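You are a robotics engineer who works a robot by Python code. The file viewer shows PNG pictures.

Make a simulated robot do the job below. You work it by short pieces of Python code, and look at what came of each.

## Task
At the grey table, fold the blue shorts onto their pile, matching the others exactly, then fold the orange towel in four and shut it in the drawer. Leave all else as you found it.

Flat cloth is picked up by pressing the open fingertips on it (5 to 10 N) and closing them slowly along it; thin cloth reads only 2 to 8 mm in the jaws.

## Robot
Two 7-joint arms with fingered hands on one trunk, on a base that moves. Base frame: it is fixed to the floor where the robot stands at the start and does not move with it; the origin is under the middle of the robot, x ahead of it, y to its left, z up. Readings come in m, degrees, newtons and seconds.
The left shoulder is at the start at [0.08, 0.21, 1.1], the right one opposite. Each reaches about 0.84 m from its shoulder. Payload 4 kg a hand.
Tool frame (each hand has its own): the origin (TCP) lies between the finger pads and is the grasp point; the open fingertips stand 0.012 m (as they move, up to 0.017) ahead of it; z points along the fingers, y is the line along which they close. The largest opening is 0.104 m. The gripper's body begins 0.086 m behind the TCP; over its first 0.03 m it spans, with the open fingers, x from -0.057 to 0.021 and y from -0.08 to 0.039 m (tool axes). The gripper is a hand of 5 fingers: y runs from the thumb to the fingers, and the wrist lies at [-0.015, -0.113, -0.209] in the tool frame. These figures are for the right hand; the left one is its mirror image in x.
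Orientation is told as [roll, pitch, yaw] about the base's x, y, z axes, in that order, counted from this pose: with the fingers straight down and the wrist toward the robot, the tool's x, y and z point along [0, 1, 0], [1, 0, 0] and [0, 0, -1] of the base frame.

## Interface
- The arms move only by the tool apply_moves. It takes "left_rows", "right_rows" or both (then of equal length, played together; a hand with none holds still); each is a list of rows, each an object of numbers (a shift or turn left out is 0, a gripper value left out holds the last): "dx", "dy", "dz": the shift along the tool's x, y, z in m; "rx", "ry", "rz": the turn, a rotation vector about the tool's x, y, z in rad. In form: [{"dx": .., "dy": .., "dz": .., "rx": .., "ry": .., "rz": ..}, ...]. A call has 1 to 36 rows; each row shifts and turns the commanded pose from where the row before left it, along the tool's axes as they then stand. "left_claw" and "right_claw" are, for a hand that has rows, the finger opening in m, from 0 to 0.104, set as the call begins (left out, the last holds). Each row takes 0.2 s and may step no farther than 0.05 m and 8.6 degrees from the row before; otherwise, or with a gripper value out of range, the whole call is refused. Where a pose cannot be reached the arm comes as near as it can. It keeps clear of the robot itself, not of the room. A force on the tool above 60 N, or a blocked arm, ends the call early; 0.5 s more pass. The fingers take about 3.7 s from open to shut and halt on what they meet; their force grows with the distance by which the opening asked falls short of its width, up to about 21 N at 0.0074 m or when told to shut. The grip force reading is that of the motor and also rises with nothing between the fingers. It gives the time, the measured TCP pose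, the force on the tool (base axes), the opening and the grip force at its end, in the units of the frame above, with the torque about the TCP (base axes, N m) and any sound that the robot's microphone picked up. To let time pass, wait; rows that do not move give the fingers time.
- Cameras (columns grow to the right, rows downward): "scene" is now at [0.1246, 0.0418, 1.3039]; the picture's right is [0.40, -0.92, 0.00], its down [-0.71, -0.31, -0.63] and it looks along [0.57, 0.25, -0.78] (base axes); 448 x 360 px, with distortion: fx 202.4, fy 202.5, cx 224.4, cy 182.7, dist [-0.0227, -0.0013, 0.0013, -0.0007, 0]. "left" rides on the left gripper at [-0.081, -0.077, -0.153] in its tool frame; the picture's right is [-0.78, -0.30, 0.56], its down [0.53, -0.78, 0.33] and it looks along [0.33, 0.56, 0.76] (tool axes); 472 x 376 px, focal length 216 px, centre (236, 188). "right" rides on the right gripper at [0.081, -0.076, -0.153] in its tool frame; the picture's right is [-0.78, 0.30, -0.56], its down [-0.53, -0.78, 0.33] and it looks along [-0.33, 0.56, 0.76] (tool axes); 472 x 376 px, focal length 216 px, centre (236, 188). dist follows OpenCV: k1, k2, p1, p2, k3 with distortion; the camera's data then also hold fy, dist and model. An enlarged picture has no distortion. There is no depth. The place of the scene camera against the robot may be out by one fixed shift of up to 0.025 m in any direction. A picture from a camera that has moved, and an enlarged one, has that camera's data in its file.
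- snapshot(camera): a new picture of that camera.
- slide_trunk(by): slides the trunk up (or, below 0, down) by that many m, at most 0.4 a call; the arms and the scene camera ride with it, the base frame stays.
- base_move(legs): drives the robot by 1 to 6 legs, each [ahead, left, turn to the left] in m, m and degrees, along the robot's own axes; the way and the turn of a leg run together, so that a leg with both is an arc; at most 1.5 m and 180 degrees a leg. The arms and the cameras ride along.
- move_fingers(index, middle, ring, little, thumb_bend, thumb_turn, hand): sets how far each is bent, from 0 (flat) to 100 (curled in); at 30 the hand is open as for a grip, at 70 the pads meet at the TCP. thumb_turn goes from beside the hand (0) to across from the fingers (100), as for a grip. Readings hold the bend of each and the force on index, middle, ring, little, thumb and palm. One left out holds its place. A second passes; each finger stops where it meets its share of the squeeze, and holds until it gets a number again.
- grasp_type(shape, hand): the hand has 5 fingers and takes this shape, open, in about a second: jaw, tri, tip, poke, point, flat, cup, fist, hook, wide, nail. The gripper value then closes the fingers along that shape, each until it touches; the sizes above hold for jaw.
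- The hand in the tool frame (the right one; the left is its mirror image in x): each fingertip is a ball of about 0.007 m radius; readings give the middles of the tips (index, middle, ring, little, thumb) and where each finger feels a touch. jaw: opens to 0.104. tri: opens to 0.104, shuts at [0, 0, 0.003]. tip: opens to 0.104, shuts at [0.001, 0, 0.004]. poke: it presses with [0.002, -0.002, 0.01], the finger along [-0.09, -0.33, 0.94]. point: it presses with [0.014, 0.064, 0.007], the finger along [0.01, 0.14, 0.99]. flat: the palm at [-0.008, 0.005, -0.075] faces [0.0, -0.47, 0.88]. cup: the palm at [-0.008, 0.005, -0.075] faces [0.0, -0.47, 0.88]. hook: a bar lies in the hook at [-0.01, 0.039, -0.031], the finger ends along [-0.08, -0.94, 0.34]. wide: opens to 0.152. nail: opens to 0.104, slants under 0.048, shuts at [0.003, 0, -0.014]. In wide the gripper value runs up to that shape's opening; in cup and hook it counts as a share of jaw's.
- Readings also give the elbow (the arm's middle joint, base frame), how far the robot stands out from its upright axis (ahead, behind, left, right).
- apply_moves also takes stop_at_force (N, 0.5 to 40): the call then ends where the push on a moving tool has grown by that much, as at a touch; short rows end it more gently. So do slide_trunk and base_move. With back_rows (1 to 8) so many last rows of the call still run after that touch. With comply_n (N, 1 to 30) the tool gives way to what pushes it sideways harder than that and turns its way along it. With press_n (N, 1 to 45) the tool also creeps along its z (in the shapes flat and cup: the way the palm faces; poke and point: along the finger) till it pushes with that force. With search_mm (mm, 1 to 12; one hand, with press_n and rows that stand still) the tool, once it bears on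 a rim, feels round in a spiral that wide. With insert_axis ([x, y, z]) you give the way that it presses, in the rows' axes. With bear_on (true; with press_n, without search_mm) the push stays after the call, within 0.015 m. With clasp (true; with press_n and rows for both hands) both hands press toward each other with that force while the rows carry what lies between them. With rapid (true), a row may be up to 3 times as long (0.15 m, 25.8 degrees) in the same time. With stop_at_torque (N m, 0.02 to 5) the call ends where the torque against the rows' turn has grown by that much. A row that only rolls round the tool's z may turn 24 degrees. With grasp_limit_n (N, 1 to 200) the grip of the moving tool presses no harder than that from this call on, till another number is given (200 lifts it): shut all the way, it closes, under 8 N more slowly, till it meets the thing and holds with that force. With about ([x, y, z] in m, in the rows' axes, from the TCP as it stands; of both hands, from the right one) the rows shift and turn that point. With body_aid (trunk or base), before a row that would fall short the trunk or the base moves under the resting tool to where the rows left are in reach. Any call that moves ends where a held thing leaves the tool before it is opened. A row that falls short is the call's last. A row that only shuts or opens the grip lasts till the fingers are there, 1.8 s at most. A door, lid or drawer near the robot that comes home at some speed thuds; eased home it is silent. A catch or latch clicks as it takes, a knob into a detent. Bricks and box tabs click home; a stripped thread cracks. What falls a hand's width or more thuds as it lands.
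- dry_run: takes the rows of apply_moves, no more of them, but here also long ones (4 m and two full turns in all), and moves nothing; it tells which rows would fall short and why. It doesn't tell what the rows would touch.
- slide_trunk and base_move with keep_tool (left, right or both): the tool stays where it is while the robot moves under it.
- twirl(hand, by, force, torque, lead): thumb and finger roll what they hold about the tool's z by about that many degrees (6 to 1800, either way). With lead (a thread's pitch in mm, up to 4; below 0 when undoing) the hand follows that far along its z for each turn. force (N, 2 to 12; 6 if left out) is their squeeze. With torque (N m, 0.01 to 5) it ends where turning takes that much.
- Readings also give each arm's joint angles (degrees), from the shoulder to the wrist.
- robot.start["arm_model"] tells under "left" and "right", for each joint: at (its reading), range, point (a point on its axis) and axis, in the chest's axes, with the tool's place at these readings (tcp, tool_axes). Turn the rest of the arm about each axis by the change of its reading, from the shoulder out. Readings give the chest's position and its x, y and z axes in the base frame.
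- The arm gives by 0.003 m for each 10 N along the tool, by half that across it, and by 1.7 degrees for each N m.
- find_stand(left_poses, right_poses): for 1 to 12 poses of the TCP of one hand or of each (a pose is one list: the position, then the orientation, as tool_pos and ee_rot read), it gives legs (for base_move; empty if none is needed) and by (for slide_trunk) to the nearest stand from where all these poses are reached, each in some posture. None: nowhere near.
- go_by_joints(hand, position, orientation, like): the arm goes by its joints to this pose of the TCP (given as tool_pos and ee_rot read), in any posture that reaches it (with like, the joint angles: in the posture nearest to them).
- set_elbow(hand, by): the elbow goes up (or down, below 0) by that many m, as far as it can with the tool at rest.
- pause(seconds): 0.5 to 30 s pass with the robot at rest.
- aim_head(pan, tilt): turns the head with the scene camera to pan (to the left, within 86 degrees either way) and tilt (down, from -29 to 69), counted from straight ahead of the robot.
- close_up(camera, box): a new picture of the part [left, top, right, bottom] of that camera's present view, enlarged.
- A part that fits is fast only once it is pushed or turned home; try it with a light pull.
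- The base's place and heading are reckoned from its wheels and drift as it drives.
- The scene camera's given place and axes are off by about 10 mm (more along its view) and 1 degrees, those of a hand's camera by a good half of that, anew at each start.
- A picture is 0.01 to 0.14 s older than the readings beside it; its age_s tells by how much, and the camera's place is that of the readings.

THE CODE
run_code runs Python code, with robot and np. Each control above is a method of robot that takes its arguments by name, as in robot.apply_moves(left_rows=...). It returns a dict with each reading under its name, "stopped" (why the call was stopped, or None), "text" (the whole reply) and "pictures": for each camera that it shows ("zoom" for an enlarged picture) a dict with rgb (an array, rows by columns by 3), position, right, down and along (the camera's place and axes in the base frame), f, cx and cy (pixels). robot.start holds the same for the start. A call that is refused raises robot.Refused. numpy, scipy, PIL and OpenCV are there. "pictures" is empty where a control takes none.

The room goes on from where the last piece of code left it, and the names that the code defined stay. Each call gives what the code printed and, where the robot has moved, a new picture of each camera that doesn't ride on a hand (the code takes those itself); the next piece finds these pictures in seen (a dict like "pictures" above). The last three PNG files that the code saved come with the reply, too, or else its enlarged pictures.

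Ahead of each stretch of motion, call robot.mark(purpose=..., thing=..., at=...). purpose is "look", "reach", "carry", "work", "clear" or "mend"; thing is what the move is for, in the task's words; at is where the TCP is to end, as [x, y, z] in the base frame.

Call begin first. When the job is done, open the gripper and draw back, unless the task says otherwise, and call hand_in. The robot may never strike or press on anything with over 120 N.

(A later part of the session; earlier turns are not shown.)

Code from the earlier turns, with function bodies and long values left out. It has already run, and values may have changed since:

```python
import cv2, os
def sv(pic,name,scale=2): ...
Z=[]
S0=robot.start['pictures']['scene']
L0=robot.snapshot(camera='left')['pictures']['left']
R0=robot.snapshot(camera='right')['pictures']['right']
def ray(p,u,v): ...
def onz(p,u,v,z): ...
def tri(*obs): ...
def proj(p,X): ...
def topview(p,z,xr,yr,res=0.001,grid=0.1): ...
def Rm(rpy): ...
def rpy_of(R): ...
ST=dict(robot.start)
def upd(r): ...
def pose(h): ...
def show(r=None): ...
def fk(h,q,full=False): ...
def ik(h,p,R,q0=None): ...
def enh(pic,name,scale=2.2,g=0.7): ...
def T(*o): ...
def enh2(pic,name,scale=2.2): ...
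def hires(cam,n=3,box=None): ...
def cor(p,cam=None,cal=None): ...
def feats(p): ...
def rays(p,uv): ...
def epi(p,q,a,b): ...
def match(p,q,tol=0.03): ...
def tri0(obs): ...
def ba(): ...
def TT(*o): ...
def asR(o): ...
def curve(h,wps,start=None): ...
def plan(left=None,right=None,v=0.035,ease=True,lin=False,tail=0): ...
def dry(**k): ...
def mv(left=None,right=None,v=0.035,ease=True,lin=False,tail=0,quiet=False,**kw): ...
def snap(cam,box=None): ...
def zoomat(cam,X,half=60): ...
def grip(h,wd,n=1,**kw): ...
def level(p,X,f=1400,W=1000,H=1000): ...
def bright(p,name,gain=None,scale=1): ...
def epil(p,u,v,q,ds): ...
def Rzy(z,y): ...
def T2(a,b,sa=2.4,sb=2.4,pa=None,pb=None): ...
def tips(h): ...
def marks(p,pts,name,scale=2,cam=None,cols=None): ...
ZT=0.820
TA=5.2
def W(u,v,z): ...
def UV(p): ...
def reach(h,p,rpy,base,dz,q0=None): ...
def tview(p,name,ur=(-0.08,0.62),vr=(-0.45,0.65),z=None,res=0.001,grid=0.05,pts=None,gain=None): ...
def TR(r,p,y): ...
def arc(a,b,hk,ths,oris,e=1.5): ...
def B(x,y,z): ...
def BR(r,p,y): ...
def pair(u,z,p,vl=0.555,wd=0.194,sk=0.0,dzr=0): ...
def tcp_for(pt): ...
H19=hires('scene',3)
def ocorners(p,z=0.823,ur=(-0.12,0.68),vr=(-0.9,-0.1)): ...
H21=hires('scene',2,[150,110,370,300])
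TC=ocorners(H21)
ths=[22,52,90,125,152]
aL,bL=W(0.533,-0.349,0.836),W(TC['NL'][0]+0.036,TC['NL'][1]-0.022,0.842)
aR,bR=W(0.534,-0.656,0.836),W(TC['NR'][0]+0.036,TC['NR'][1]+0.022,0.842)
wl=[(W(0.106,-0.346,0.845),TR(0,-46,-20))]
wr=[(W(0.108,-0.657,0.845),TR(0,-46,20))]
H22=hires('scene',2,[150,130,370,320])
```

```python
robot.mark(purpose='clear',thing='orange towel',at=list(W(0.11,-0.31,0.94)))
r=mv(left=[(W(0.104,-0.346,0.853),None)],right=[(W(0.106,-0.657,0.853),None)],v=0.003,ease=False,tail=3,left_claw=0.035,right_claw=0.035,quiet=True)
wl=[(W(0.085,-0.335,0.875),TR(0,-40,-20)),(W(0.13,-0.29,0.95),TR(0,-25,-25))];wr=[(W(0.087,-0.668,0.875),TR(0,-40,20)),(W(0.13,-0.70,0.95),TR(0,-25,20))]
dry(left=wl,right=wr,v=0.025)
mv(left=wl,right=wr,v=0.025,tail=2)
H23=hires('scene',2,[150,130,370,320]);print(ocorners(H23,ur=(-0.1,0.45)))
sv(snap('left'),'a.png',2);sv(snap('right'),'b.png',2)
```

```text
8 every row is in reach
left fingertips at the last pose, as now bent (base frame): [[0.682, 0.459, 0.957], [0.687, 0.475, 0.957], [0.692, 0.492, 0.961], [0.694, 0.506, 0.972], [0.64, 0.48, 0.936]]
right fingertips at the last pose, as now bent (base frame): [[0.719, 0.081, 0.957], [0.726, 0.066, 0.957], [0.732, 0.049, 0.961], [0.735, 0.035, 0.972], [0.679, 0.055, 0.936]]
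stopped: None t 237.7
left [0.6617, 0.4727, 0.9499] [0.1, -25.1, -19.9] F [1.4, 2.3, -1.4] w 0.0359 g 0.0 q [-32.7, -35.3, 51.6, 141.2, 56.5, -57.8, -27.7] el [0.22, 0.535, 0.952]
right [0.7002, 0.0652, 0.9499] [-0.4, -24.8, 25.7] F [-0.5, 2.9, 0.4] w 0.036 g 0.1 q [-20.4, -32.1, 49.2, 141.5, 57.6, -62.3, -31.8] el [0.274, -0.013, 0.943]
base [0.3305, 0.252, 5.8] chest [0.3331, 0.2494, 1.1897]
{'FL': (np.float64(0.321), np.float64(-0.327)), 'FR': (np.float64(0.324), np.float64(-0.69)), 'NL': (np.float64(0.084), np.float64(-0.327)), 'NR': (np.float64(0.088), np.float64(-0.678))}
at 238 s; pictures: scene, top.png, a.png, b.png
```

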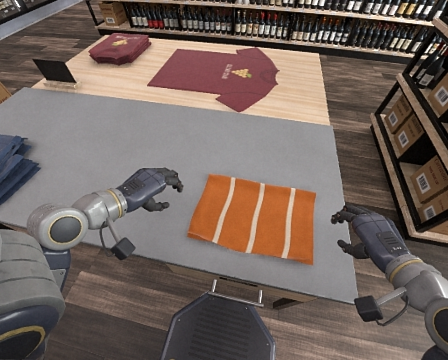

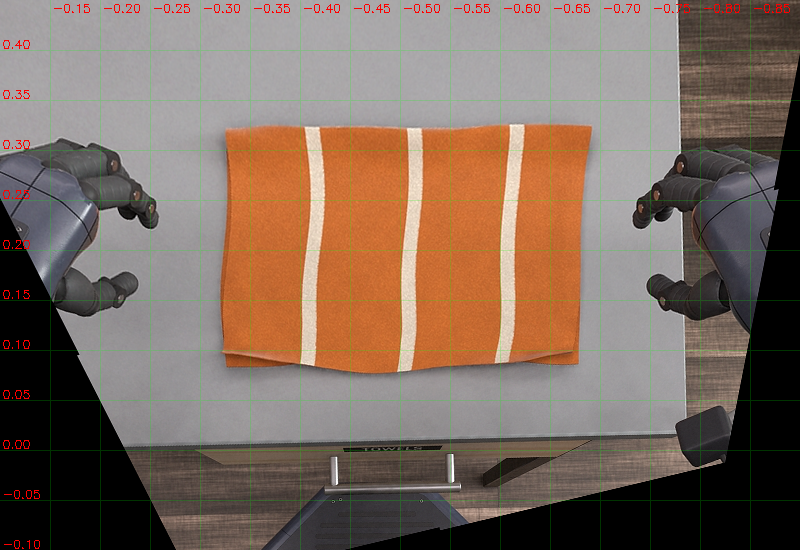

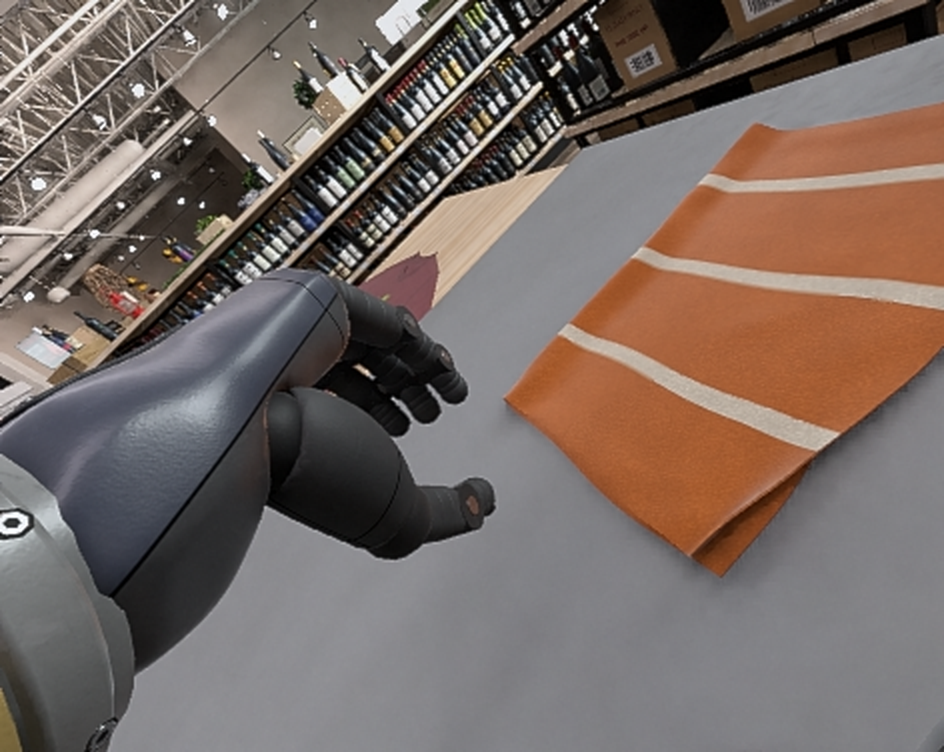

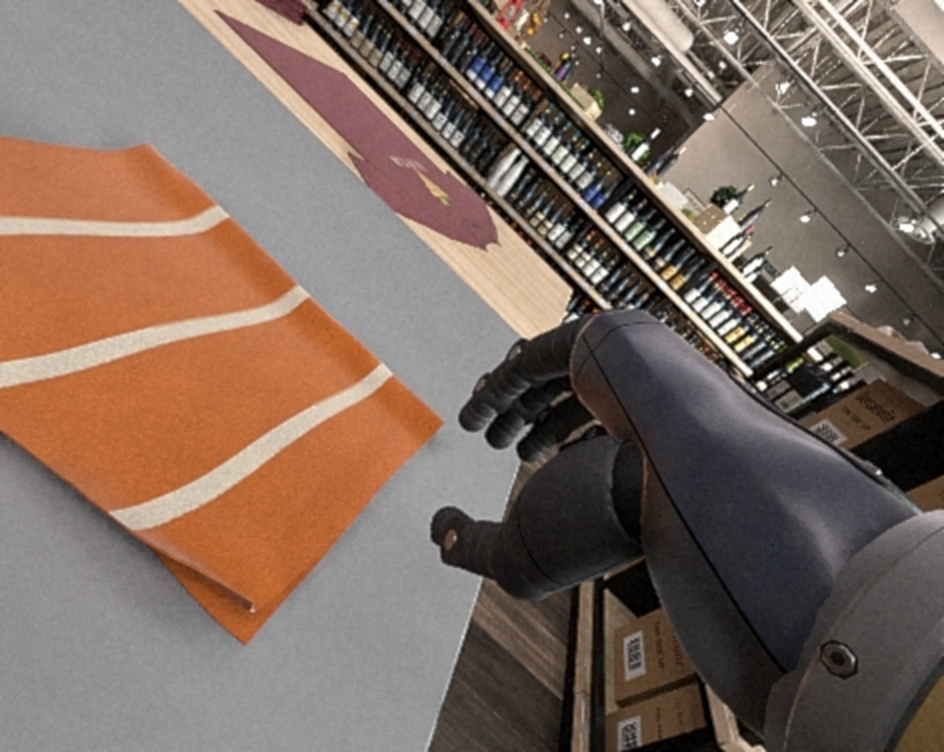

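```python
for p,c in((S0,'scene'),(L0,'left'),(R0,'right')): p['cam']=c
Z2=dict(Z[2]);Z2['cam']='scene'
def f(n,*o): x=TT(*o);print(n,UV(x[0]),x[1]);return x[0]
f('handle R',(Z2,541/2,473/2),(L0,637/2,182/2),(R0,180/2,272/2))
f('handle L',(Z2,256/2,392/2),(L0,481/2,312/2))
f('post R base',(Z2,544/2,412/2),(L0,599/2,169/2),(R0,195/2,230/2))
f('front BR',(Z2,799/2,529/2),(L0,759/2,75/2),(R0,356/2,346/2))
f('towel NR',(Z2,826/2,260/2),(R0,427/2,191/2));f('towel NL',(Z2,167/2,98/2),(L0,304/2,249/2))
for z in (0.69,0.68): print('front BL',UV(onz(cor(L0),397/2,385/2,z)))
print('front TL',UV(onz(cor(Z2),48/2,192/2,0.78)))
c=cor(H19)
for z in(0.72,0.73,0.74): print(z,UV(onz(c,617,846,z)),UV(onz(c,759,880,z)),UV(onz(c,634,813,z)))
for z in(0.68,0.69): print('BL',UV(onz(c,534,795,z)))
```

```text
handle R [-0.0431 -0.5857  0.7203] [0.0017, 0.002, 0.001]
handle L [-0.0488 -0.4291  0.7296] [0.0014, 0.0014]
post R base [-0.0059 -0.5757  0.7209] [0.0023, 0.0011, 0.0013]
front BR [-0.0025 -0.7183  0.6773] [0.0011, 0.0013, 0.0011]
towel NR [ 0.0437 -0.6947  0.8292] [0.0004, 0.0004]
towel NL [ 0.0482 -0.3475  0.8299] [0.0018, 0.0018]
front BL [-0.0136 -0.302   0.69  ]
front BL [-0.0043 -0.2956  0.68  ]
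front TL [ 0.0085 -0.2842  0.78  ]
0.72 [-0.0277 -0.4154  0.72  ] [-0.0233 -0.5757  0.72  ] [ 0.0094 -0.4254  0.72  ]
0.73 [-0.0287 -0.4163  0.73  ] [-0.0243 -0.5743  0.73  ] [ 0.0079 -0.4262  0.73  ]
0.74 [-0.0297 -0.4172  0.74  ] [-0.0254 -0.573   0.74  ] [ 0.0064 -0.427   0.74  ]
BL [ 0.0063 -0.2952  0.68  ]
BL [ 0.0049 -0.2977  0.69  ]
at 238 s; pictures: none, as the robot has not moved
```

```python
def test(bu,bv,hd,dz=0.12):
    b=list(W(bu,bv,0)[:2])+[TA+hd];print('stand',bu,bv,hd,dz)
    q=[0,20,0,90,0,-50,0]
    for u in(-0.03,-0.18,-0.35):
        x=reach('right',W(u,-0.47,0.722),TR(0,-38,0),b,dz,q);q=x[0];print('  R open',x[0],x[1],x[2],UV(x[3]))
    x=reach('right',W(0.115,-0.505,0.835),TR(5,0,-82),b,dz,[0,45,0,60,-40,-60,40]);print('  R pick',x[0],x[1],x[2],UV(x[3]))
    x=reach('left',W(0.295,-0.505,0.835),TR(-5,0,-98),b,dz,[20,55,-40,50,60,-60,-40]);print('  L pick',x[0],x[1],x[2],UV(x[3]))
test(-0.26,-0.06,-55);test(-0.30,-0.08,-45);test(-0.27,-0.07,-65)
```

```text
stand -0.26 -0.06 -55 0.12
  R open [   1.    2.    5.   64.   87.  -57. -109.] 0.0 0.0 [-0.389  -0.2357  0.92  ]
  R open [  12.   -5.   23.   70.   78.  -84. -114.] 0.0 0.0 [-0.3962 -0.2049  0.92  ]
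  R open [ 104.    8.  -39.   59.   67. -112. -124.] 0.0 0.0 [-0.4197 -0.243   0.92  ]
  R pick [-29.  41. -15.  57. -23. -80.  71.] 0.0 0.0 [-0.217  -0.3317  0.98  ]
  L pick [ 18.  61. -37.  26.  65. -62. -54.] 0.0 0.0 [ 0.1706 -0.1561  1.06  ]
stand -0.3 -0.08 -45 0.12
  R open [   8.   -4.    1.   69.   90.  -52. -109.] 0.0 0.0 [-0.4107 -0.2538  0.92  ]
  R open [  15.  -13.   23.   76.   84.  -78. -114.] 0.0 0.0 [-0.427  -0.2122  0.93  ]
  R open [ -22.  -22.   74.   66.   92.  -98. -122.] 0.0 0.0 [-0.4886 -0.2267  0.94  ]
  R pick [-26.  40. -10.  59. -27. -82.  73.] 0.0 0.0 [-0.2188 -0.3516  0.98  ]
  L pick [  4.  72. -70.   5. 107. -52. -67.] 0.005 5.7 [ 0.1298 -0.1624  1.12  ]
stand -0.27 -0.07 -65 0.12
  R open [ -15.    9.    6.   57.   88.  -53. -109.] 0.0 0.0 [-0.4107 -0.2538  0.92  ]
  R open [  -3.   -2.   20.   68.   80.  -78. -112.] 0.0 0.0 [-0.436  -0.2013  0.92  ]
  R open [  25.    6.   35.   61.   57. -112. -124.] 0.0 0.0 [-0.4098 -0.2439  0.92  ]
  R pick [-36.  53. -30.  41. -11. -75.  79.] 0.0 0.0 [-0.2287 -0.3507  1.03  ]
  L pick [ 33.  52. -25.  41.  52. -71. -54.] 0.0 0.0 [ 0.1497 -0.1642  1.02  ]
at 238 s; pictures: none, as the robot has not moved
```

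```python
robot.mark(purpose='reach',thing='drawer',at=list(W(-0.027,-0.47,0.72)))
r=upd(robot.base_move(legs=[[-0.275,0.316,-55.6]]));show(r)
print(UV(ST['robot x, y, heading'][:2]+[0]),UV(pose('left')[0]),UV(pose('right')[0]))
H24=hires('scene',2,[90,100,400,330]);print(ocorners(H24,ur=(-0.35,0.45)));sv(H24,'a.png',1.2)
RA=snap('right');sv(RA,'b.png',2)
```

```text
stopped: None t 240.8
left [0.5716, 0.4907, 0.9497] [0.1, -25.0, -75.9] F [2.1, 0.9, -0.9] w 0.0359 g 0.1 q [-32.7, -35.3, 51.6, 141.2, 56.5, -57.7, -27.8] el [0.376, 0.892, 0.952]
right [0.2556, 0.2307, 0.9494] [-0.3, -24.8, -30.2] F [-1.3, 1.2, 1.2] w 0.036 g 0.2 q [-20.3, -32.1, 49.2, 141.4, 57.6, -62.3, -31.8] el [-0.048, 0.541, 0.9431]
base [0.2063, 0.6385, -50.2] chest [0.2025, 0.6376, 1.1897]
[-0.3086 -0.0839  0.    ] [ 0.0418 -0.2642  0.9497] [-0.2964 -0.4945  0.9494]
{'FL': (np.float64(0.309), np.float64(-0.321)), 'FR': (np.float64(0.322), np.float64(-0.69)), 'NL': (np.float64(0.071), np.float64(-0.318)), 'NR': (np.float64(0.08), np.float64(-0.67))}
at 241 s; pictures: scene, top.png, a.png, b.png
```

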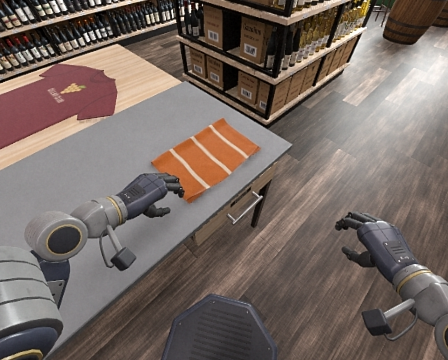

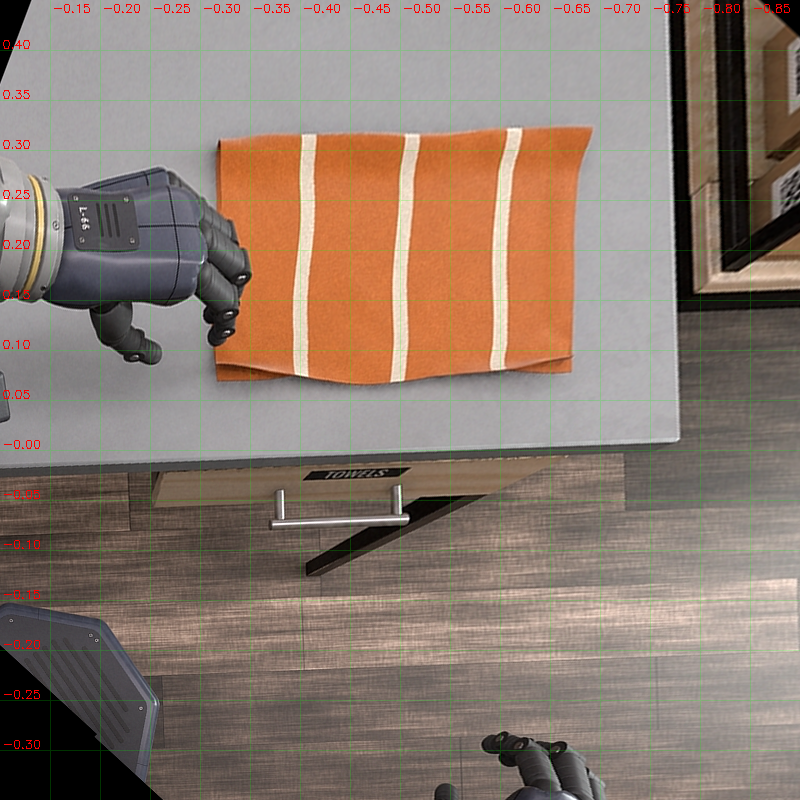

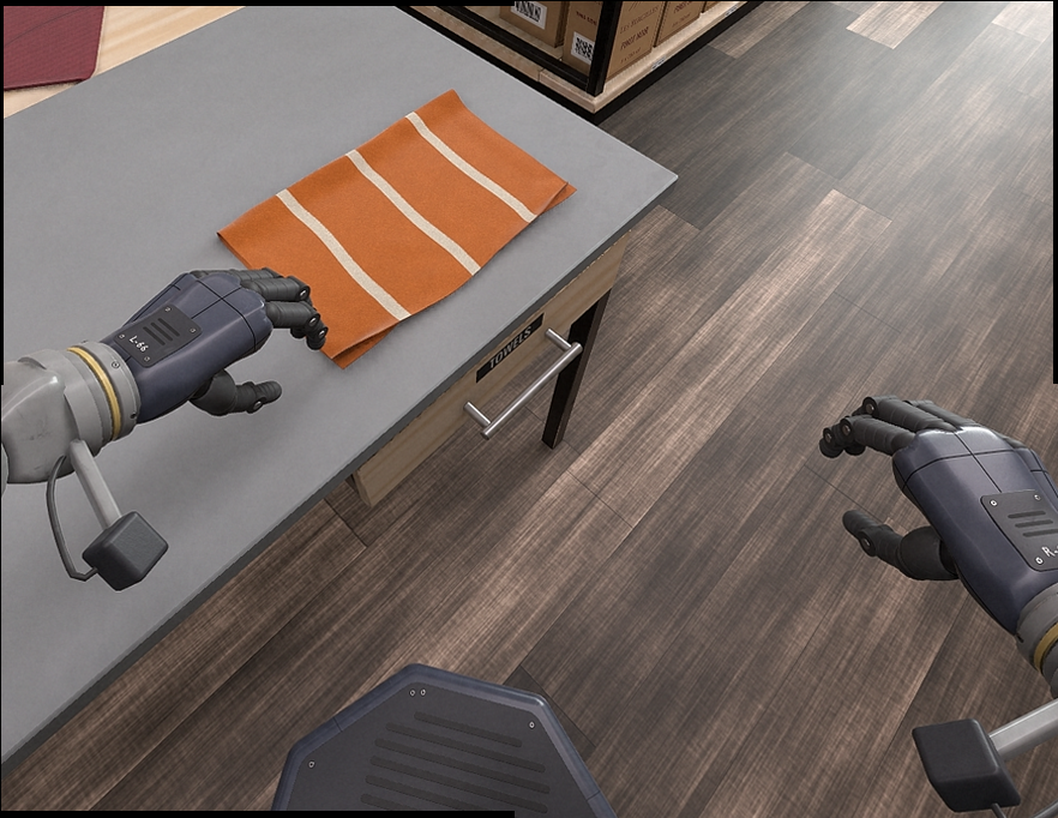

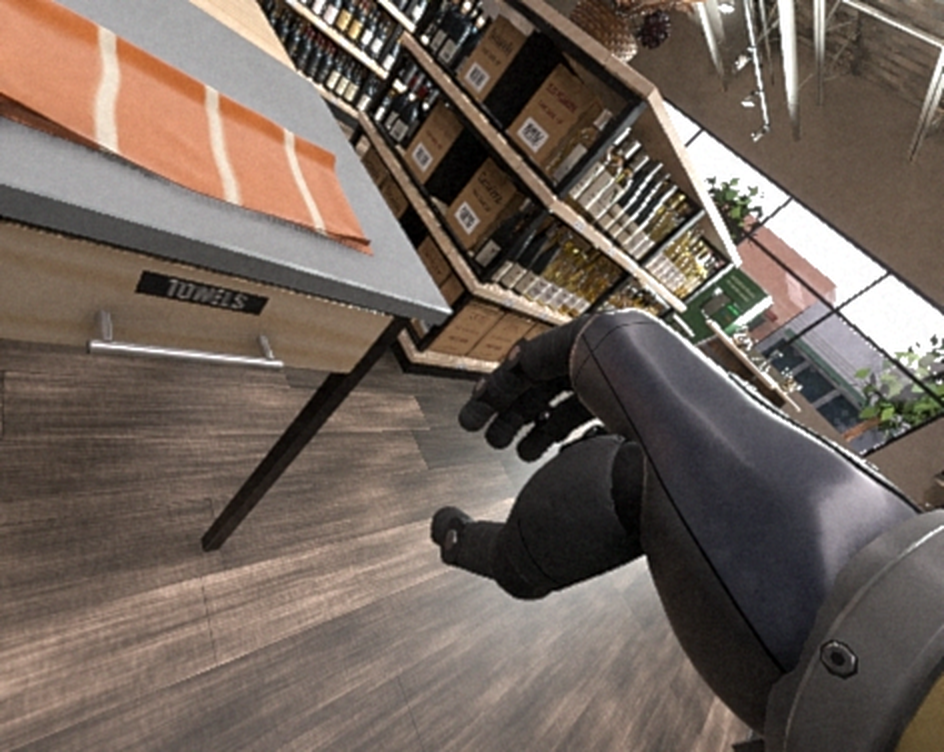

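```python
hl=f('bar L',(H24,485/1.2,434/1.2),(RA,90/2,345/2));hr=f('bar R',(H24,579/1.2,346/1.2),(RA,282/2,363/2))
f('post L',(H24,468/1.2,406/1.2),(RA,104/2,314/2));f('post R',(H24,549/1.2,332/1.2),(RA,263/2,338/2))
f('corner',(H24,678/1.2,176/1.2),(RA,451/2,312/2));f('towel NR',(H24,577/1.2,189/1.2),(RA,372/2,254/2))
e1=onz(cor(H24),678/1.2,176/1.2,ZT);e2=onz(cor(H24),0,762/1.2,ZT);print(UV(e1),UV(e2),np.degrees(np.arctan2(*(e1-e2)[:2]*[1,-1])))
```

```text
bar L [-0.0459 -0.4055  0.7352] [0.0039, 0.0039]
bar R [-0.0447 -0.5555  0.7445] [0.003, 0.003]
post L [-0.0105 -0.4142  0.7371] [0.004, 0.004]
post R [-0.0067 -0.5465  0.7394] [0.0024, 0.0024]
corner [ 0.0032 -0.7616  0.8383] [0.0003, 0.0003]
towel NR [ 0.0677 -0.6545  0.8417] [0.0005, 0.0005]
[ 0.0114 -0.7815  0.82  ] [-0.021   0.0498  0.82  ] 7.43244289845895
at 241 s; pictures: none, as the robot has not moved
```

```python
print(UV(onz(cor(H24),485/1.2,434/1.2,0.72)),UV(onz(cor(H24),579/1.2,346/1.2,0.72)))
oH=TR(0,-45,0)
w=[(W(-0.20,-0.49,0.84),TR(0,-38,-12)),(W(-0.105,-0.48,0.775),oH)]
dry(right=w+[(W(-0.035,-0.48,0.72),oH),(W(-0.2,-0.485,0.72),oH),(W(-0.37,-0.49,0.72),oH)])
```

```text
[-0.0425 -0.4066  0.72  ] [-0.0371 -0.5663  0.72  ]
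22 every row is in reach
right fingertips at the last pose, as now bent (base frame): [[0.202, 0.237, 0.736], [0.203, 0.22, 0.736], [0.202, 0.203, 0.739], [0.196, 0.189, 0.748], [0.166, 0.228, 0.701]]
at 241 s; pictures: scene
```

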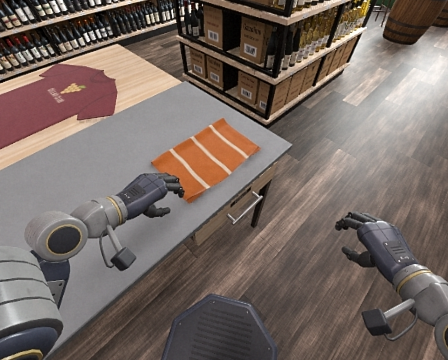

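```python
mv(right=w,v=0.035,right_claw=0.04,tail=1)
RB=snap('right');sv(RB,'b.png',2)
SB=snap('scene',[205,170,300,260]);sv(SB,'a.png',2.2)
```

```text
stopped: None t 243.3
left [0.572, 0.4915, 0.9497] [0.0, -25.1, -75.8] F [1.7, 1.1, -1.2] w 0.0359 g 0.1 q [-32.7, -35.3, 51.6, 141.2, 56.5, -57.7, -27.8] el [0.376, 0.892, 0.952]
right [0.4456, 0.2628, 0.7754] [0.1, -45.0, 5.3] F [0.2, 1.8, 1.5] w 0.0402 g 0.2 q [-32.3, -6.4, 36.6, 81.7, 92.4, -59.6, -100.9] el [0.049, 0.47, 0.893]
base [0.2063, 0.6386, -50.1] chest [0.203, 0.6386, 1.1898]
at 243 s; pictures: scene, b.png, a.png
```

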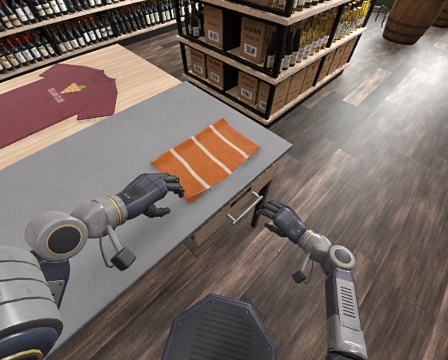

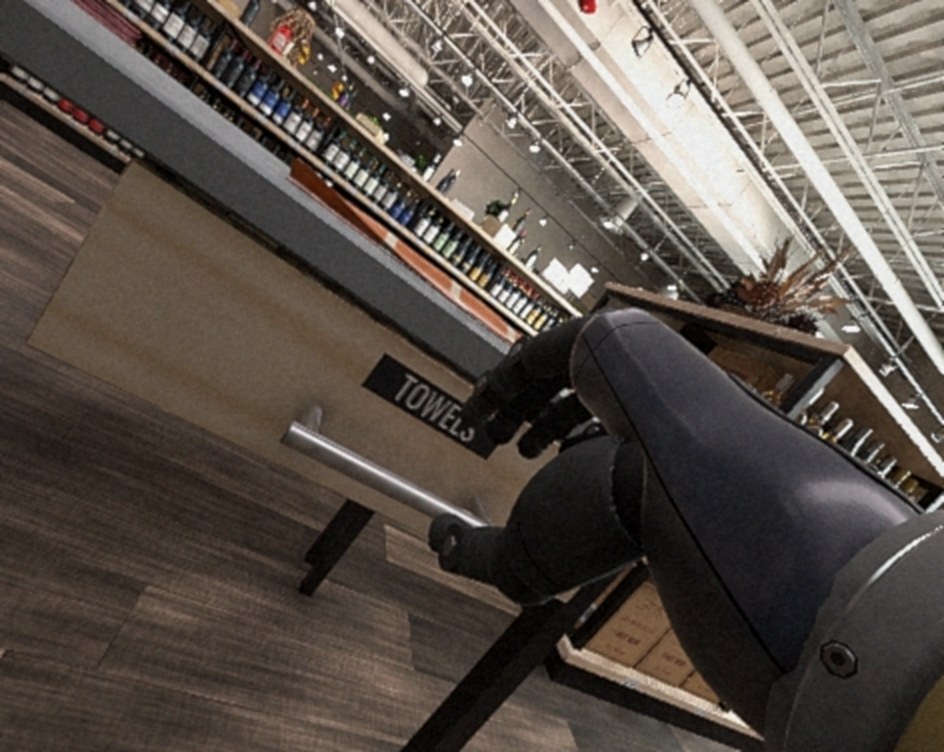

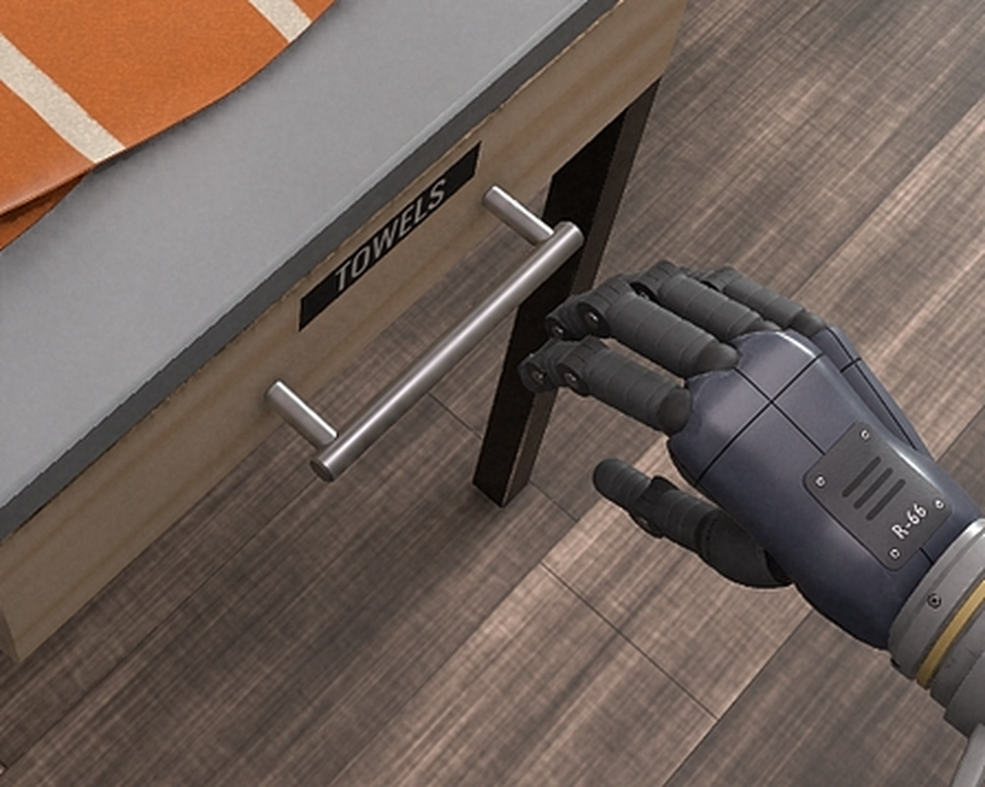

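```python
f('bar L RR',(RB,287/2,433/2),(RA,90/2,345/2));f('bar L RS',(RB,287/2,433/2),(SB,321/2.2,470/2.2))
f('post L RR',(RB,313/2,416/2),(RA,104/2,314/2));f('post L RS',(RB,313/2,416/2),(SB,273/2.2,391/2.2))
f('label TL',(RB,386/2,353/2),(SB,302/2.2,299/2.2),(RA,143/2,271/2));f('label BL',(RB,362/2,384/2),(SB,299/2.2,331/2.2),(RA,136/2,291/2))
print(UV(onz(cor(SB),321/2.2,470/2.2,0.724)),UV(onz(cor(SB),573/2.2,232/2.2,0.724)))
print(proj(cor(SB),tips('right'))*2.2)
```

```text
bar L RR [-0.0206 -0.4126  0.7105] [0.0014, 0.0014]
bar L RS [-0.0428 -0.4074  0.7204] [0.0024, 0.0024]
post L RR [ 0.0217 -0.4233  0.7089] [0.0011, 0.0011]
post L RS [-0.0035 -0.4175  0.7188] [0.0021, 0.0021]
label TL [-0.0018 -0.4324  0.7801] [0.0024, 0.0037, 0.0049]
label BL [-0.0015 -0.4321  0.7557] [0.0027, 0.0046, 0.0063]
[-0.0444 -0.4036  0.724 ] [-0.0384 -0.563   0.724 ]
[[530.6842 346.4717]
 [560.9145 319.9976]
 [596.5414 293.6041]
 [641.1093 269.7912]
 [604.409  451.35  ]]
at 243 s; pictures: none, as the robot has not moved
```

```python
f('bar L',(RB,287/2,433/2),(SB,(321-7)/2.2,(470-27)/2.2));x=f('post L',(RB,313/2,416/2),(SB,(273-7)/2.2,(391-27)/2.2))
print(proj(cor(RB),tips('right'))*2)
print(UV(onz(cor(SB),(573-7)/2.2,(232-27)/2.2,x[2])))
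```

```text
bar L [-0.0318 -0.4114  0.7162] [0.001, 0.001]
post L [ 0.0086 -0.4219  0.7148] [0.0012, 0.0012]
[[476.0794 420.9356]
 [503.2628 437.9759]
 [534.2516 452.6149]
 [574.4897 457.4766]
 [450.9367 540.0619]]
[-0.024  -0.5768  0.7148]
at 243 s; pictures: none, as the robot has not moved
```

```python
oH=TR(0,-45,1)
r=mv(right=[(W(-0.06,-0.482,0.745),oH),(W(-0.028,-0.482,0.715),oH)],v=0.015,right_claw=0.036,stop_at_force=6)
RB=snap('right',[130,130,330,330]);sv(RB,'b.png',1.8)
SB=snap('scene',[205,170,300,260]);sv(SB,'a.png',2.2)
```

```text
stopped: None t 248.3
left [0.5723, 0.4915, 0.9496] [0.0, -25.1, -75.8] F [1.6, 1.0, -1.3] w 0.0359 g 0.1 q [-32.7, -35.3, 51.6, 141.2, 56.5, -57.7, -27.8] el [0.376, 0.892, 0.952]
right [0.521, 0.2678, 0.715] [0.2, -45.0, 5.7] F [-0.4, -0.5, 1.4] w 0.0373 g 0.1 q [-32.6, 7.3, 35.0, 59.3, 92.6, -56.0, -114.3] el [0.117, 0.448, 0.89]
base [0.2063, 0.6386, -50.1] chest [0.2034, 0.6386, 1.1897]
at 248 s; pictures: scene, b.png, a.png
```

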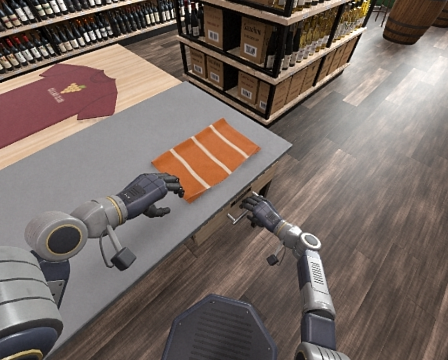

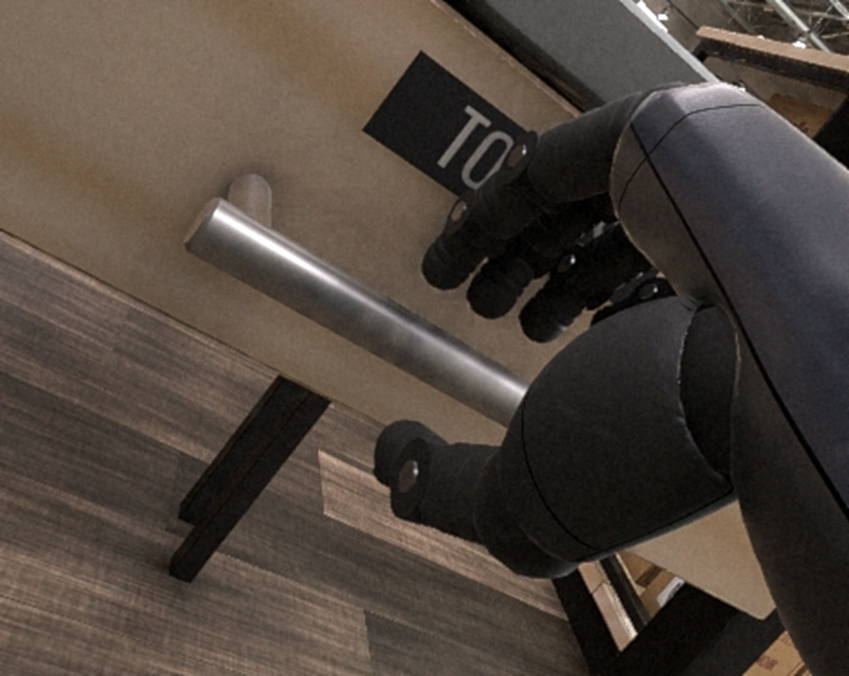

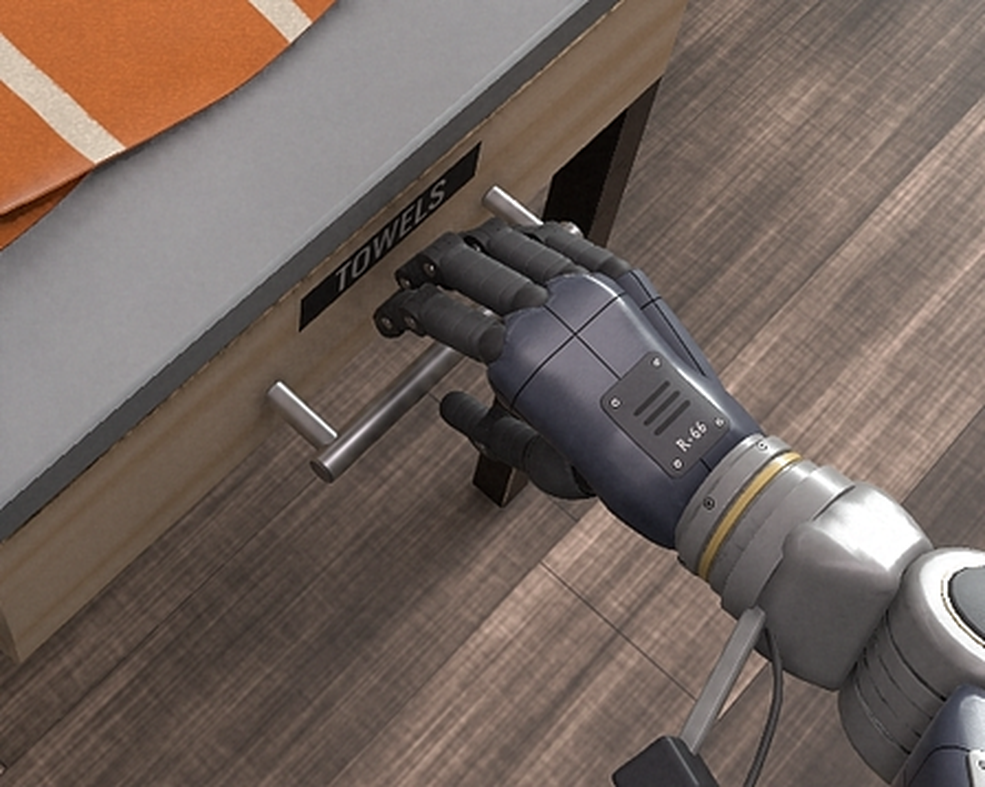

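```python
r=grip('right',0.0,2);show(r);print(ST['right_finger forces'],ST['right_bend'])
DA=TA+2.2;Dv=np.array([np.cos(np.radians(DA)),np.sin(np.radians(DA)),0])
P0=pose('right')[0].copy()
robot.mark(purpose='work',thing='drawer',at=list(P0-0.28*Dv))
r=mv(right=[(P0-0.04*Dv,None)],v=0.008,stop_at_force=20,comply_n=6);print(r['text'][-300:],ST['right_finger forces'])
```

```text
stopped: None t 250.4
left [0.5724, 0.4917, 0.9497] [0.0, -25.1, -75.8] F [1.7, 1.1, -1.3] w 0.0359 g 0.0 q [-32.6, -35.3, 51.5, 141.3, 56.6, -57.7, -27.8] el [0.376, 0.893, 0.952]
right [0.5215, 0.2679, 0.7146] [-0.2, -44.9, 6.1] F [1.7, 0.4, 1.1] w 0.006 g 20.8 q [-32.6, 7.4, 35.0, 59.2, 92.4, -56.1, -114.6] el [0.117, 0.447, 0.89]
base [0.2063, 0.6387, -50.1] chest [0.2038, 0.6386, 1.1897]
[10.7, 6.5, 3.1, 0.0, 18.7, 0.1] [68.0, 68.0, 67.0, 71.0, 65.0, 100.0]
stopped: None t 252.7
left [0.5724, 0.4915, 0.9495] [0.0, -25.1, -75.8] F [1.7, 1.2, -1.2] w 0.0359 g 0.1 q [-32.6, -35.3, 51.5, 141.3, 56.6, -57.7, -27.8] el [0.376, 0.893, 0.952]
right [0.4818, 0.2626, 0.7146] [-0.3, -44.9, 6.1] F [4.3, 1.6, 1.3] w 0.0059 g 20.9 q [-30.7, 2.6, 36.1, 63.4, 93.2, -60.0, -114.0] el [0.094, 0.455, 0.889]
base [0.2063, 0.6386, -50.1] chest [0.2037, 0.6385, 1.1898]
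.0, -100.0]
trunk travel left (down, up): [-0.565, 0.275]
robot x, y, heading: [0.2063, 0.6386, -50.1]
stands out: [0.51, 0.27, 0.36, 0.3]
chest position: [0.2037, 0.6385, 1.1898]
chest axes: [[0.6408, -0.7677, -0.0014], [0.7677, 0.6408, -0.0006], [0.0014, -0.0006, 1.0]]
head pan, tilt: [12.0, 55.1] [10.7, 6.5, 3.1, 0.0, 18.4, 0.0]
at 253 s; pictures: scene
```

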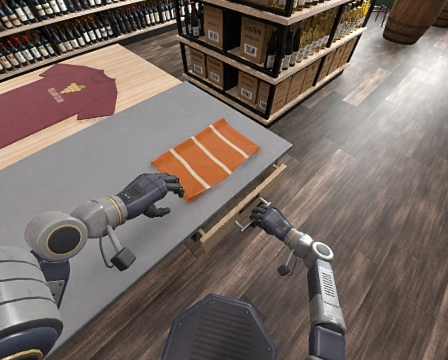

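```python
r=mv(right=[(P0-0.16*Dv,None)],v=0.02,comply_n=6)
r=mv(right=[(pose('right')[0]-0.19*Dv,None)],v=0.01,ease=False,stop_at_force=7,comply_n=6);print(r['text'][:200],ST['right_finger forces'])
print('travel',(P0-pose('right')[0])@Dv,UV(pose('right')[0]))
H25=hires('scene',2,[140,110,400,340]);sv(H25,'a.png',1.2);sv(snap('right'),'b.png',2)
```

```text
stopped: None t 254.7
left [0.5722, 0.4915, 0.9496] [0.0, -25.1, -75.8] F [1.8, 1.0, -1.5] w 0.0359 g 0.0 q [-32.7, -35.3, 51.6, 141.2, 56.5, -57.7, -27.8] el [0.376, 0.892, 0.952]
right [0.3629, 0.2468, 0.7145] [-0.3, -44.9, 6.1] F [5.1, 0.1, 0.8] w 0.0059 g 20.9 q [-22.5, -6.2, 44.3, 69.1, 91.7, -77.4, -114.5] el [0.057, 0.477, 0.893]
base [0.2063, 0.6386, -50.1] chest [0.2033, 0.6386, 1.1898]
stopped: None t 262.7
left [0.5717, 0.4913, 0.9497] [0.1, -25.1, -75.8] F [1.5, 1.1, -1.2] w 0.0359 g 0.1 q [-32.7, -35.3, 51.6, 141.2, 56.5, -57.7, -27.8] el [0.376, 0.892, 0.952]
right [0.1733, 0.2217, 0.7142] [-0.3, -44.8, 6.1] F [4.6, 1.3, 0.3] w 0.0056 g 21.4 q [76.7, 6.8, -9.3, 58.6, 67.6, -116.4, -122.9] el [0.08, 0.432, 0.89]
base [0.2063, 0.6386, -50.1] chest [0.2027, 0.6384, 1.1897]
t: 262.7
left_tool_pos: [0.5717, 0.4913, 0.9497]
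left_ee_rot: [0.1, -25.1, -75.8]
left_contact_force: [1.5, 1.1, -1.2]
left_ft_torque: [-0.24, 0.09, -0.13]
left_width: 0.0359
left_finger_force: 0.1
le [10.5, 6.4, 3.0, 0.0, 18.8, 0.0]
travel 0.35125025530367543 [-0.3792 -0.496   0.7142]
at 263 s; pictures: scene, a.png, b.png
```

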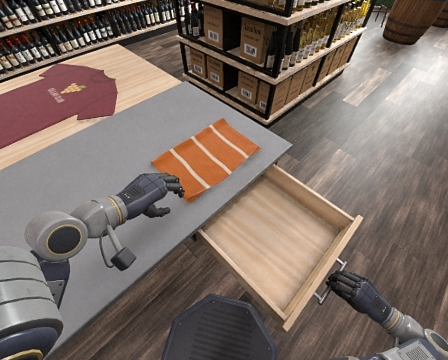

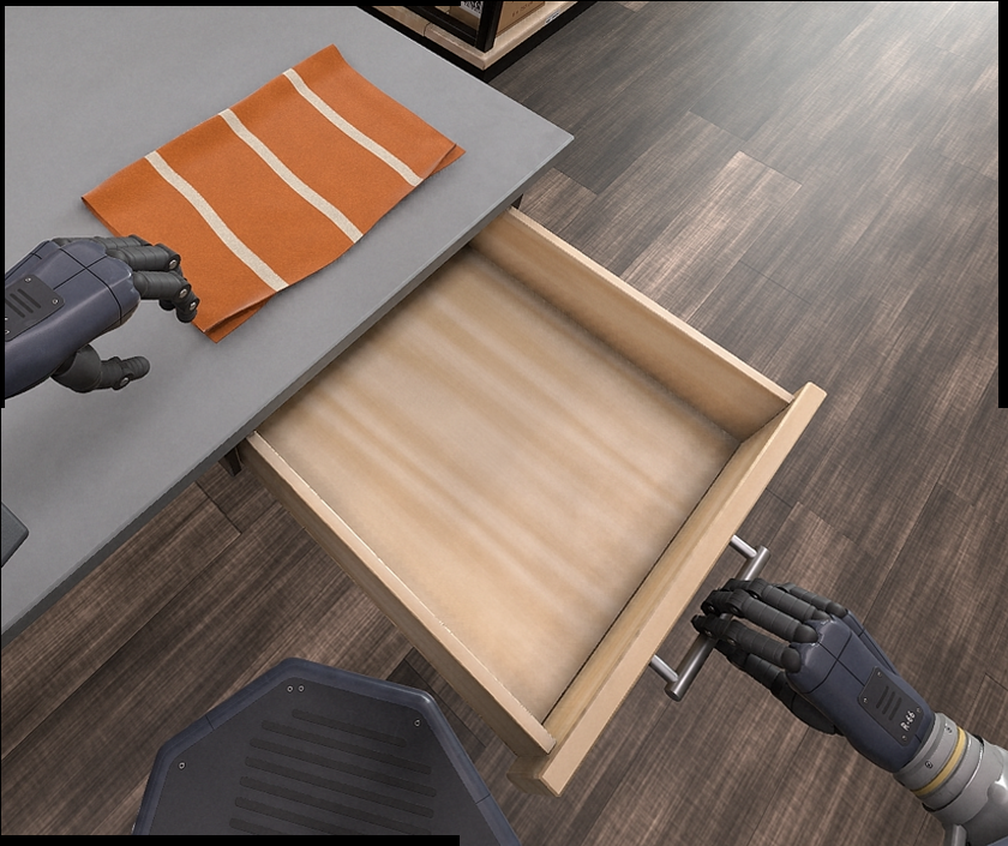

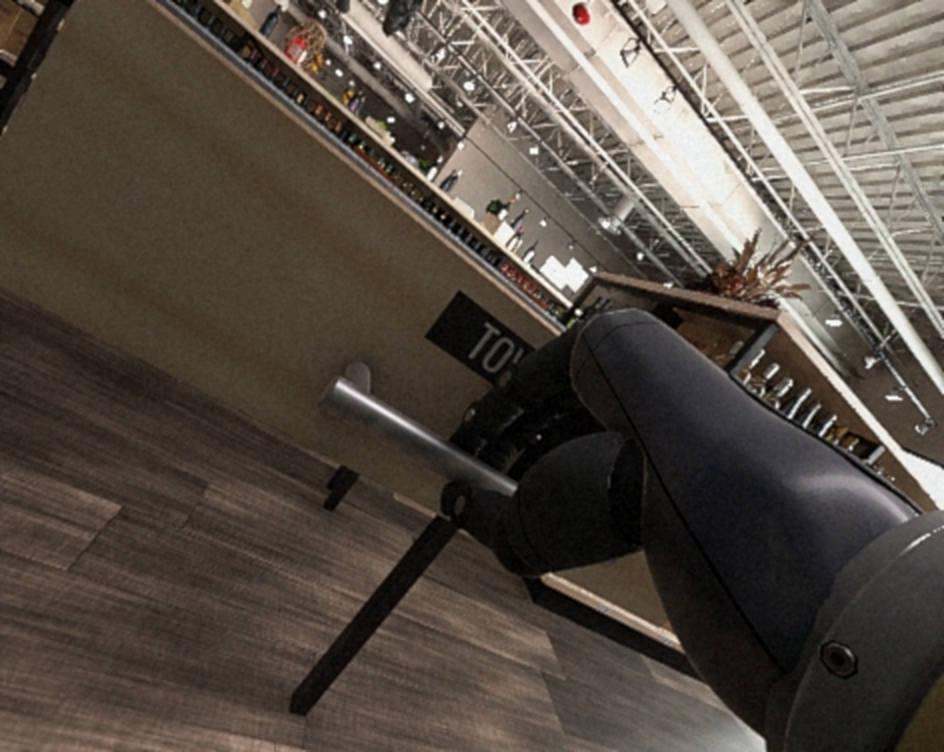

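```python
c=cor(H25);k=1.2
for n,(u,v,z) in dict(fr_in=(808,382,0.79),fr_out=(826,395,0.79),fl_out=(541,777,0.79),fl_in=(515,760,0.79)).items(): print(n,UV(onz(c,u/k,v/k,z)))
for z in(0.77,0.78): print(z,'right in',UV(onz(c,788/k,402/k,z)),UV(onz(c,508/k,210/k,z)),'left in',UV(onz(c,555/k,738/k,z)),UV(onz(c,257/k,431/k,z)))
for z in(0.68,0.69,0.70): print(z,'floor corner',UV(onz(c,740/k,441/k,z)))
oL=TR(-5,0,-96);oR=TR(5,0,-80)
pr,Rr=pose('right')
wr=[(pr-Rr[:,2]*0.05,None),(W(-0.38,-0.50,0.90),TR(0,-35,-25)),(W(-0.05,-0.50,0.97),TR(3,-10,-70)),(W(0.10,-0.495,0.885),oR)]
wl=[(W(0.06,-0.28,0.955),TR(0,-24,-82)),(W(0.12,-0.34,0.965),TR(-2,-16,-86)),(W(0.24,-0.46,0.95),TR(-4,-5,-93)),(W(0.28,-0.502,0.885),oL)]
dry(left=wl,right=wr)
```

```text
fr_in [-0.32   -0.7058  0.79  ]
fr_out [-0.3374 -0.7052  0.79  ]
fl_out [-0.3376 -0.2834  0.79  ]
fl_in [-0.3195 -0.2778  0.79  ]
0.77 right in [-0.3196 -0.6894  0.77  ] [ 0.0126 -0.6813  0.77  ] left in [-0.3333 -0.3127  0.77  ] [-0.0023 -0.3016  0.77  ]
0.78 right in [-0.3184 -0.6811  0.78  ] [ 0.0084 -0.6732  0.78  ] left in [-0.3319 -0.3106  0.78  ] [-0.0063 -0.2996  0.78  ]
0.68 floor corner [-0.318  -0.6849  0.68  ]
0.69 floor corner [-0.317  -0.6777  0.69  ]
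0.7 floor corner [-0.3159 -0.6705  0.7   ]
23 right hand would fall short: row 2, 3, 4, 5, 6, 7, 8, 9, 10, 11, 12, 13, 21, 22, 23 (row 2: joint 1, 6 at its end (1 is at the shoulder); short by 0.014 m and 0.0 degrees; another posture of the arm reaches the last pose; with body_aid the robot looks for a place from which the rows are in reach)
left fingertips at the last pose, as now bent (base frame): [[0.823, 0.251, 0.882], [0.84, 0.252, 0.881], [0.857, 0.25, 0.883], [0.872, 0.248, 0.893], [0.83, 0.302, 0.882]]
right fingertips at the last pose, as now bent (base frame): [[0.659, 0.258, 0.884], [0.643, 0.253, 0.883], [0.627, 0.247, 0.885], [0.61, 0.249, 0.896], [0.647, 0.277, 0.884]]
at 263 s; pictures: scene
```

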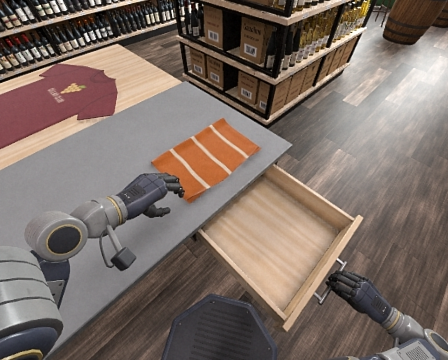

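```python
wr=[(pr-Rr[:,2]*0.04,TR(0,-44,-12)),(W(-0.42,-0.52,0.86),TR(0,-40,-45)),(W(-0.30,-0.52,0.95),TR(0,-25,-62)),(W(-0.05,-0.50,0.97),TR(3,-10,-74)),(W(0.10,-0.495,0.885),oR)]
r=dry(right=wr)
r=dry(right=wr[:3])
```

```text
26 right hand would fall short: row 3 (row 3: joint 1, 6 at its end (1 is at the shoulder); short by 0.02 m and 6.0 degrees; another posture of the arm reaches the last pose; with body_aid the robot looks for a place from which the rows are in reach)
right fingertips at the last pose, as now bent (base frame): [[0.659, 0.258, 0.883], [0.643, 0.253, 0.882], [0.627, 0.247, 0.885], [0.61, 0.249, 0.895], [0.647, 0.278, 0.884]]
14 right hand would fall short: row 3, 4 (row 3: joint 1, 6 at its end (1 is at the shoulder); short by 0.018 m and 6.0 degrees; the last pose is in reach with the trunk moved by 0.05 m; with body_aid the robot looks for a place from which the rows are in reach)
right fingertips at the last pose, as now bent (base frame): [[0.264, 0.2, 0.951], [0.251, 0.19, 0.952], [0.236, 0.182, 0.956], [0.218, 0.182, 0.964], [0.248, 0.213, 0.943]]
at 263 s; pictures: scene
```

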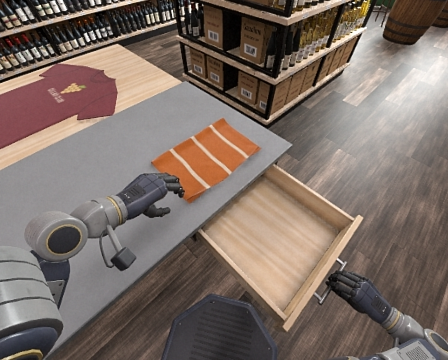

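```python
for a,b in [((-36,-12),(-25,-50)),((-38,-18),(-28,-60)),((-30,-10),(-20,-50))]:
    wr=[(pr-Rr[:,2]*0.035+[0,0,0.0],TR(0,*a)),(W(-0.40,-0.54,0.85),TR(0,*b)),(W(-0.28,-0.53,0.94),TR(0,-20,-66)),(W(-0.05,-0.50,0.97),TR(3,-10,-74)),(W(0.10,-0.495,0.885),oR)]
    r=robot.dry_run(**plan(right=wr));print(a,b,r['text'].split('\n')[0])
```

```text
(-36, -12) (-25, -50) right hand would fall short: row 26, 27 (row 26: joint 1, 2 at its end (1 is at the shoulder); short by 0.025 m and 2.0 degrees; another posture of the arm reaches the last pose; with body_aid the robot looks for a place from which the rows are in reach)
(-38, -18) (-28, -60) right hand would fall short: row 27, 28 (row 27: joint 1, 2 at its end (1 is at the shoulder); short by 0.025 m and 2.0 degrees; another posture of the arm reaches the last pose; with body_aid the robot looks for a place from which the rows are in reach)
(-30, -10) (-20, -50) right hand would fall short: row 26, 27 (row 26: joint 1, 2 at its end (1 is at the shoulder); short by 0.024 m and 2.0 degrees; another posture of the arm reaches the last pose; with body_aid the robot looks for a place from which the rows are in reach)
at 263 s; pictures: scene
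```

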